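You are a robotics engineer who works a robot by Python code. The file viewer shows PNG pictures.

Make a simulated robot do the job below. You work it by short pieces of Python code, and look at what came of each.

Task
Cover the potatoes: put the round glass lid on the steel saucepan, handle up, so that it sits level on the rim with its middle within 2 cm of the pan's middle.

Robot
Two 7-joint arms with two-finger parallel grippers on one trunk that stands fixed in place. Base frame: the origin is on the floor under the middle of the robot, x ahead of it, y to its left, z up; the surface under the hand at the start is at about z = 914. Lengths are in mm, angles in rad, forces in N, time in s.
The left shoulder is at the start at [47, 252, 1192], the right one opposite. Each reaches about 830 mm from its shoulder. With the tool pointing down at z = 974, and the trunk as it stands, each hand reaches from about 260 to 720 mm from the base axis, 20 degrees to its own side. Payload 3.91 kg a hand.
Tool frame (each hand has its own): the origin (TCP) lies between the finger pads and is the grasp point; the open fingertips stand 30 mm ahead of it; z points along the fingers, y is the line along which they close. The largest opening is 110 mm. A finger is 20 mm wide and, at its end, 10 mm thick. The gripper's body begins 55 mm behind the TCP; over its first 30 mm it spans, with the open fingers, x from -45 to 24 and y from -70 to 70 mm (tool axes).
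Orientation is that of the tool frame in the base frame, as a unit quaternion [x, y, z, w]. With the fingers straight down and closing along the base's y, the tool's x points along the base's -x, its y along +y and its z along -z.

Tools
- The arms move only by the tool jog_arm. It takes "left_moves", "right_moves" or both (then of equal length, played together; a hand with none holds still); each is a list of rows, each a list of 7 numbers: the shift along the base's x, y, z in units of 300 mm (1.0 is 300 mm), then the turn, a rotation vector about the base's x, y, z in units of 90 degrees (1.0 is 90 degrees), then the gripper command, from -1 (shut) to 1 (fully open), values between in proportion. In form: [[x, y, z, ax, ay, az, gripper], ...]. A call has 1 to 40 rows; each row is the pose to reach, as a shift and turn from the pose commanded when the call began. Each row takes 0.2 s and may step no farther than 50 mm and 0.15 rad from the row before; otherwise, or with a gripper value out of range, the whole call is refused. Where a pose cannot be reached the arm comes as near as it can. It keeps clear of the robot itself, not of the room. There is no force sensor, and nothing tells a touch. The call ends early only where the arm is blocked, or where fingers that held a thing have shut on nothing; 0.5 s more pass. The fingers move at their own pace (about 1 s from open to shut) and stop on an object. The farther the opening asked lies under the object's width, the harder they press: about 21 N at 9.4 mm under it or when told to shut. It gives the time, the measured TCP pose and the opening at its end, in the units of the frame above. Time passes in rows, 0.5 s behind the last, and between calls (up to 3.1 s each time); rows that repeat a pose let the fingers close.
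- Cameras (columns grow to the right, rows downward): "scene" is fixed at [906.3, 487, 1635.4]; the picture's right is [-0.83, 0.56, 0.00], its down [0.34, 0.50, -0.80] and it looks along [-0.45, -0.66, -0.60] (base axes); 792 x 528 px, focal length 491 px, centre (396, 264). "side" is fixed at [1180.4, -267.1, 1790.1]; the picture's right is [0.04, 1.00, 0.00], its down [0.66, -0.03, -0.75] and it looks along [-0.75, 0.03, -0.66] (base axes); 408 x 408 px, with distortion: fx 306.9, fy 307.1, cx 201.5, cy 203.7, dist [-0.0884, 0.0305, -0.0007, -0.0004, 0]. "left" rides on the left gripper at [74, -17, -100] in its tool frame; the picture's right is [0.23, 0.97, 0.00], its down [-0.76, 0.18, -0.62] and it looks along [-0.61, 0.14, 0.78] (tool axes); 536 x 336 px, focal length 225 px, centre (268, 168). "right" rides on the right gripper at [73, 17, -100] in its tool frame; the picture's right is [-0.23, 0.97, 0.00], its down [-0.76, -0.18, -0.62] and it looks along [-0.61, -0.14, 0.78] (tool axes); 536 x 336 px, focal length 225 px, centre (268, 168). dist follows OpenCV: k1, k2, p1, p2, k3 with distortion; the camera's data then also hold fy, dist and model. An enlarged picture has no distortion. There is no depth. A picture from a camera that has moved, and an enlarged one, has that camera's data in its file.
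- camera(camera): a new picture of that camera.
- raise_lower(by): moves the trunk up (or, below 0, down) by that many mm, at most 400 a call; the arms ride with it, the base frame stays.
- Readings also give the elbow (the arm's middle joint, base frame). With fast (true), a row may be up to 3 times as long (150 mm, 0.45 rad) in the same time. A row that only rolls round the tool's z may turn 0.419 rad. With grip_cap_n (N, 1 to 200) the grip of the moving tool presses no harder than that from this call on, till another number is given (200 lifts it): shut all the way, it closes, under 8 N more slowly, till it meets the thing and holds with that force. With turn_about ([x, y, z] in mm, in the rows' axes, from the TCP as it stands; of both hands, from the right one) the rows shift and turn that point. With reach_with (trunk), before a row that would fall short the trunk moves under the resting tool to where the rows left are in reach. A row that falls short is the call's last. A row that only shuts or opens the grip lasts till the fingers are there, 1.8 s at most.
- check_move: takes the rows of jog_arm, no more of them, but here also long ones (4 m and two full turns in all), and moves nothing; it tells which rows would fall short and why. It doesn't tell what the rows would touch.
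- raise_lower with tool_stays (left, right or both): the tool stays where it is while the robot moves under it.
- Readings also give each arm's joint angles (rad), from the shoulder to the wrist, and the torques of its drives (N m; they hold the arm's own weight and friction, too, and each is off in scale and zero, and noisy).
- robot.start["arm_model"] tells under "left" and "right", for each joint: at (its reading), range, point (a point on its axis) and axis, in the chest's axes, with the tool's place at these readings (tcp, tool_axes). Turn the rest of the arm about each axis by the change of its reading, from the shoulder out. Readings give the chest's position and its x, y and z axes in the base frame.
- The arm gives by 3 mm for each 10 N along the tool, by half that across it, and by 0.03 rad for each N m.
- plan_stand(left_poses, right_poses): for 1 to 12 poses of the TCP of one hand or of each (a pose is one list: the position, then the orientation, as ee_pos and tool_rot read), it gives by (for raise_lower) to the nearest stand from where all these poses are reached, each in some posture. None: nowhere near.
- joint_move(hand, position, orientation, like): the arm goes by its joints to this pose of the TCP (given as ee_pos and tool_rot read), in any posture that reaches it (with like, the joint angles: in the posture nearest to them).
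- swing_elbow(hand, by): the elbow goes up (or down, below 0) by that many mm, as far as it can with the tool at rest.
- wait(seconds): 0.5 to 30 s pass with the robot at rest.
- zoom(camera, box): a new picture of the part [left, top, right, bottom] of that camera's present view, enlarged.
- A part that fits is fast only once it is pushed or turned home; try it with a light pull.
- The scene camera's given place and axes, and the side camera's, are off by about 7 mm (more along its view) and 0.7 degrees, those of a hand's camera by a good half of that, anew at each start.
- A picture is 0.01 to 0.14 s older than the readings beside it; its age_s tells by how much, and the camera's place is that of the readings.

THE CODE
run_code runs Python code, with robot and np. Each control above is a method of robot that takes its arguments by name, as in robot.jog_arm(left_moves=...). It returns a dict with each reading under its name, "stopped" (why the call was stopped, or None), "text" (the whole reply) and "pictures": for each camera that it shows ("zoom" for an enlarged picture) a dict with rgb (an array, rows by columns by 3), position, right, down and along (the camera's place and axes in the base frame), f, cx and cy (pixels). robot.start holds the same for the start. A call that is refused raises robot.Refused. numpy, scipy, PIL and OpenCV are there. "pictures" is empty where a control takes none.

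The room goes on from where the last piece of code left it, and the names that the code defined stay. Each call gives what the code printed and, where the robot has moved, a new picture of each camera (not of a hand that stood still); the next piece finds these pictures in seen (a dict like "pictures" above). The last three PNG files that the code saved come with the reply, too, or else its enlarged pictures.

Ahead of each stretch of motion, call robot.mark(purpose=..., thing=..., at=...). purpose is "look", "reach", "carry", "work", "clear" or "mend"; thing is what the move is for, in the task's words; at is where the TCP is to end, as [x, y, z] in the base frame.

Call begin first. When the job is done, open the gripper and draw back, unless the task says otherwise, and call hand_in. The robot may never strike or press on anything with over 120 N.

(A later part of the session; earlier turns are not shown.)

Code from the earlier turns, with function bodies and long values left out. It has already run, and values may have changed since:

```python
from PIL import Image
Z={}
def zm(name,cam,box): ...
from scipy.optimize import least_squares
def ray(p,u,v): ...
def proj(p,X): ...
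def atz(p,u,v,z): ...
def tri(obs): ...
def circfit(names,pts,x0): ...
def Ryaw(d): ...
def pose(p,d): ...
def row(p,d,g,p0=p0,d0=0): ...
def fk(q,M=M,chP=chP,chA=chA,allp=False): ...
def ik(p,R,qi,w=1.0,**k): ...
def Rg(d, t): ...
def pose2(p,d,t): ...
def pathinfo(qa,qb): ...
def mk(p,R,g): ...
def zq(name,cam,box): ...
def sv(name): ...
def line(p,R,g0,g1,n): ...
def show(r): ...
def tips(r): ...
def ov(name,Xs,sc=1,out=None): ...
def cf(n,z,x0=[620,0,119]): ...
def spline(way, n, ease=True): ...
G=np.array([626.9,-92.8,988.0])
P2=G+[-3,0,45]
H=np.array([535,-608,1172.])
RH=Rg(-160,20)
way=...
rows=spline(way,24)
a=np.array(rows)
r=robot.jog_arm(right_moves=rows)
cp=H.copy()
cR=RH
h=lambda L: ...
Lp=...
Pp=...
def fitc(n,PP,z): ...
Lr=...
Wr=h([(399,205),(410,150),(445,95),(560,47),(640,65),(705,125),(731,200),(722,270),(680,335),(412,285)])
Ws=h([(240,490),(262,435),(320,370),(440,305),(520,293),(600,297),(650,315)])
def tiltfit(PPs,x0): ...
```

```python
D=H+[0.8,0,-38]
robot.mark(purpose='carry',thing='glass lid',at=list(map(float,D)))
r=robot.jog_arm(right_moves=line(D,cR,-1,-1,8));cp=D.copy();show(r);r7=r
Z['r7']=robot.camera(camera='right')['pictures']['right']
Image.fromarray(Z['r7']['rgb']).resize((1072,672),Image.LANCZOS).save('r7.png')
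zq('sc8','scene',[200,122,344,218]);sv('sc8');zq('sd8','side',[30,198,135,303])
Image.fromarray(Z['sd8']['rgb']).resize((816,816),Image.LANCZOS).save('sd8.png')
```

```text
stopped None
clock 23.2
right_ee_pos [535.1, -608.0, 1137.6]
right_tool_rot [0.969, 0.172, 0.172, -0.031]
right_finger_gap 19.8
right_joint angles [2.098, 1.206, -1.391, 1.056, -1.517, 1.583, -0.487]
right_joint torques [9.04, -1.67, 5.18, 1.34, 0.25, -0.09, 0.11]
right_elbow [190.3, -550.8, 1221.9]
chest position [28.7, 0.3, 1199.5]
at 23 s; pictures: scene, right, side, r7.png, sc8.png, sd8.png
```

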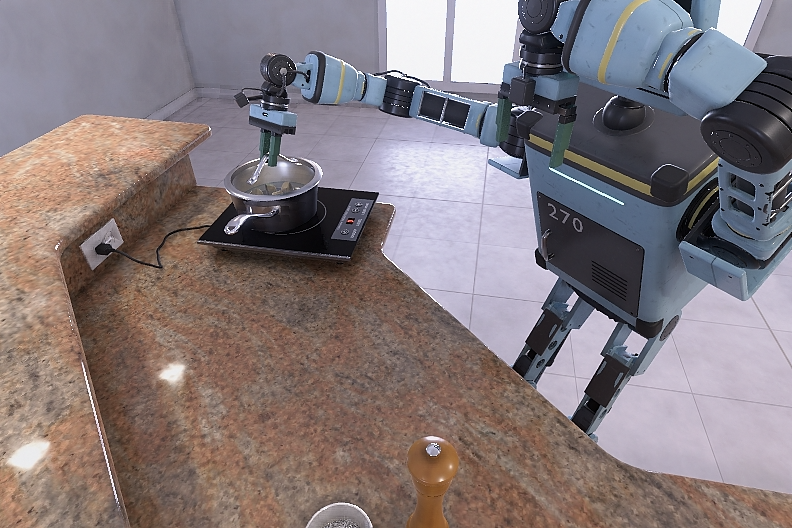

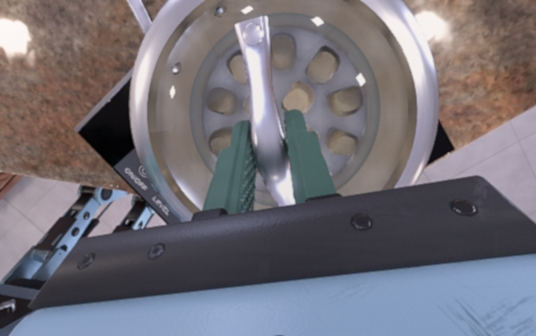

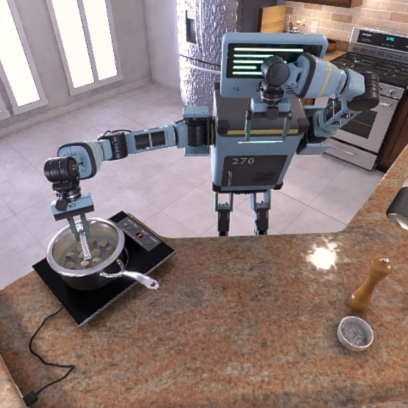

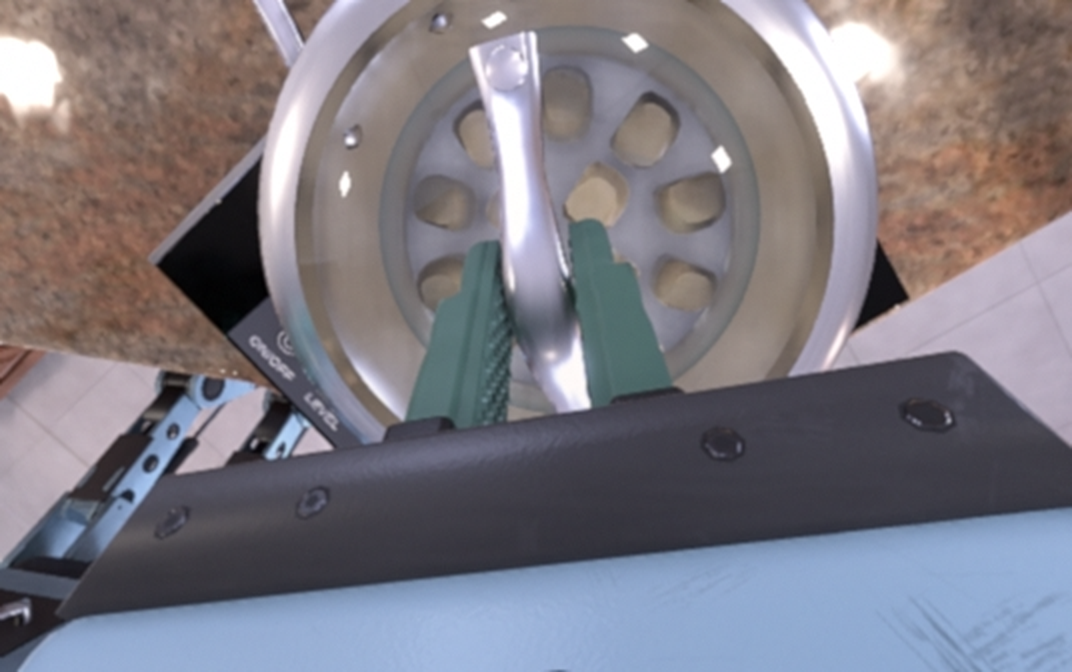

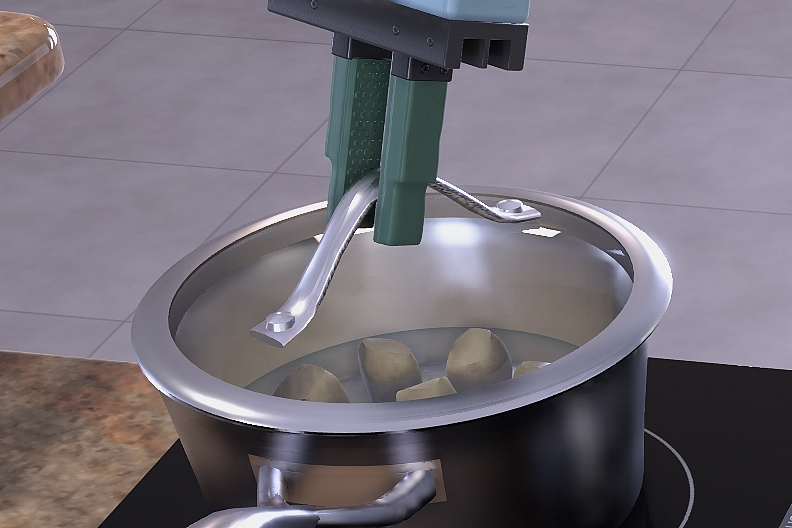

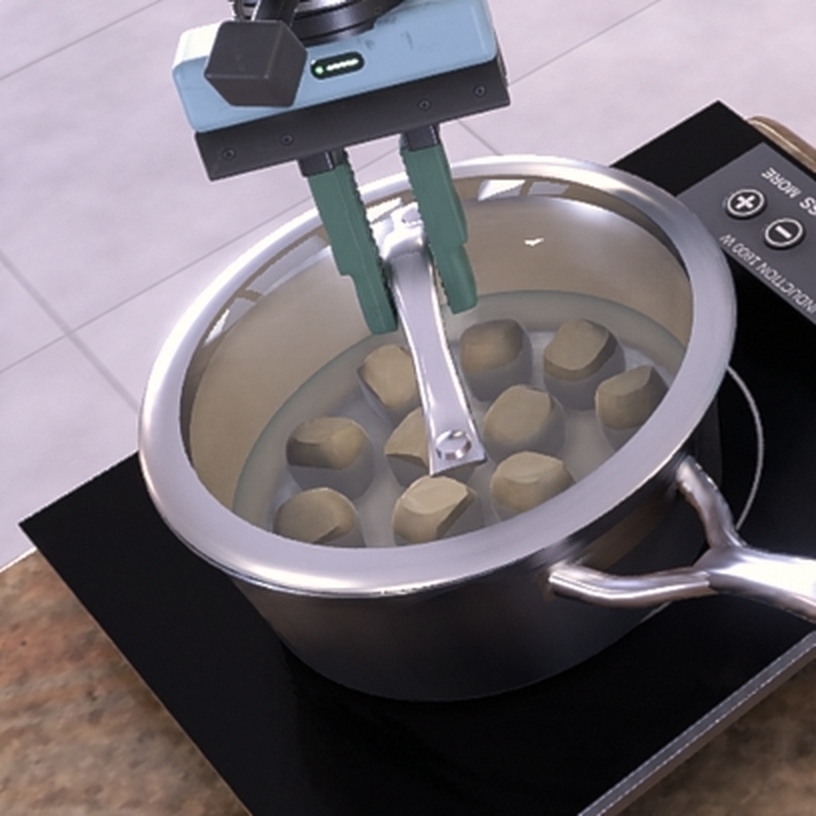

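```python
E=np.array([440,-570,1265.])
rows=[mk(cp,cR,0.1)]+spline([(cp,cR,0.1),(cp+[-20,-4,60],cR,0.3),(E,cR,1)],10)
c=robot.check_move(right_moves=rows)['text'];print(c)
if 'every row' in c:
    robot.mark(purpose='clear',thing='glass lid',at=list(map(float,E)))
    r=robot.jog_arm(right_moves=rows);cp=E.copy();show(r)
    zq('sc9','scene',[200,122,344,218]);sv('sc9');zq('sd9','side',[30,198,135,303])
    Image.fromarray(Z['sd9']['rgb']).resize((816,816),Image.LANCZOS).save('sd9.png')
    zq('sc_pan3','scene',[190,135,350,255]);sv('sc_pan3')
```

```text
every row is in reach
stopped None
clock 26.8
right_ee_pos [441.2, -570.8, 1265.2]
right_tool_rot [0.97, 0.17, 0.171, -0.032]
right_finger_gap 107.7
right_joint angles [2.391, 1.321, -1.328, 1.344, -1.496, 1.934, -0.267]
right_joint torques [7.61, -5.14, 5.6, 0.51, 0.05, -0.36, -0.03]
right_elbow [143.5, -567.6, 1245.6]
chest position [29.1, 0.0, 1199.2]
at 27 s; pictures: scene, right, side, sc9.png, sd9.png, sc_pan3.png
```

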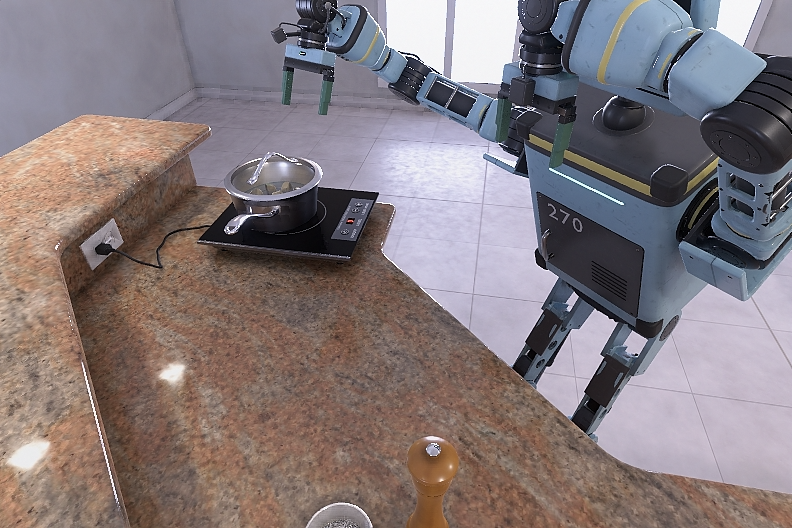

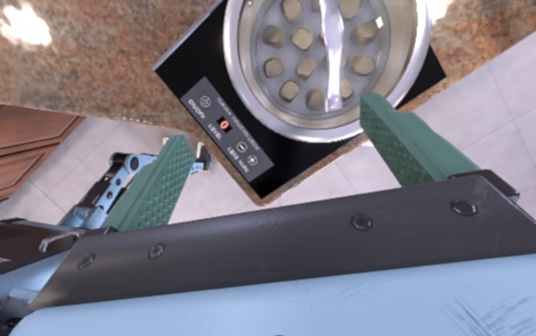

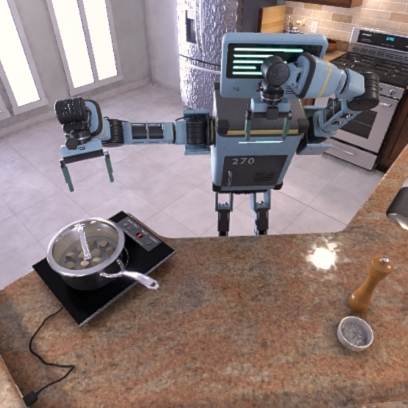

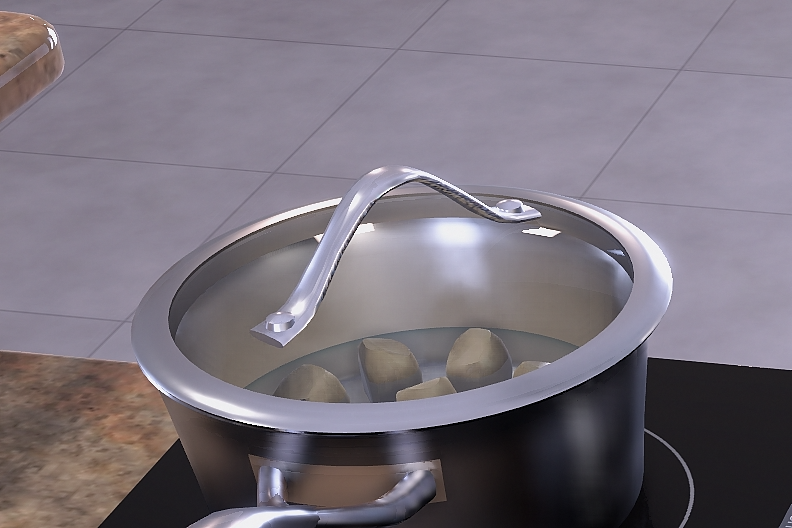

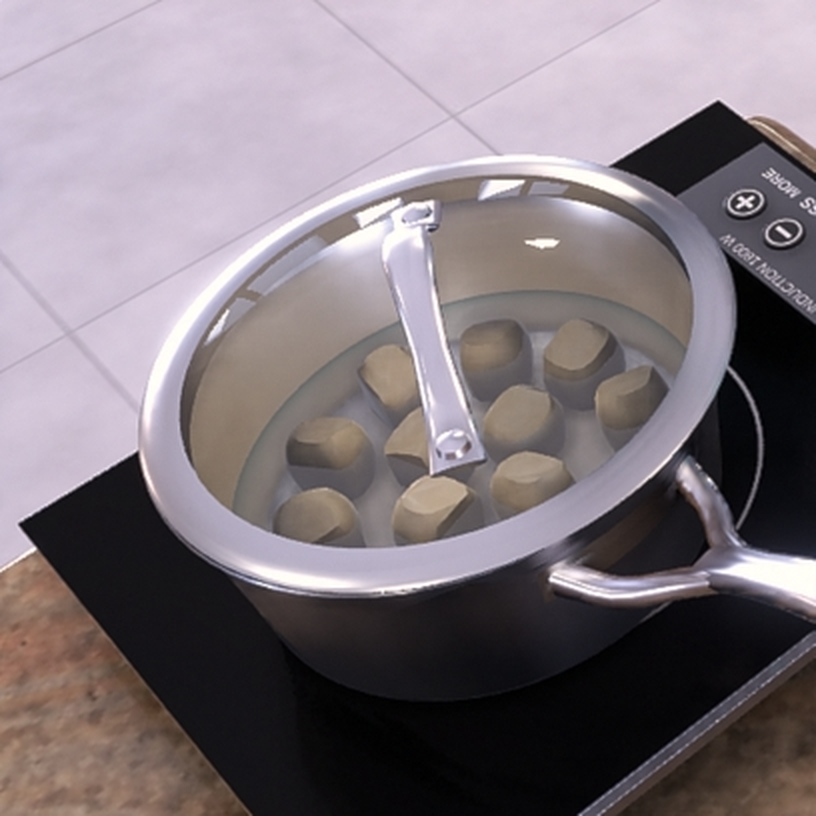

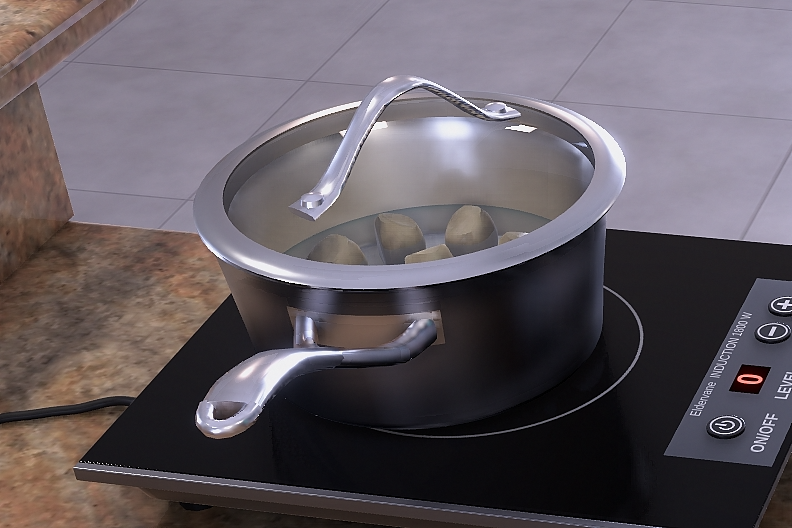

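```python
Fp={'sc9':[(131,335),(155,284),(220,236),(320,201),(480,186),(560,194),(630,221),(662,252),(673,285),(655,329),(600,373),(500,412),(360,432),(250,423),(170,396)],
'sd9':h([(139,440),(163,350),(230,265),(310,208),(520,156),(610,167),(685,204),(724,255),(736,315),(716,395),(660,472),(570,538),(450,583),(350,590),(250,574),(175,528)])}
print('lid',tiltfit(Fp,[538,-607,1075,119,0,0,0]));print('pan',tiltfit(Pp,[538,-607,1068,117,0,0,0]))
```

```text
lid (array([ 542.94, -594.64, 1076.31,  118.5 ]), array([0.44, 0.22]), np.float64(-5.089846536256132), np.float64(0.748783796896236))
pan (array([ 545.62, -597.57, 1072.08,  115.63]), array([0.45, 0.06]), np.float64(-5.837510215839567), np.float64(0.7438029996162647))
at 27 s; pictures: none, as the robot has not moved
```

Request:
hand_in()

```text
Handed in.
```

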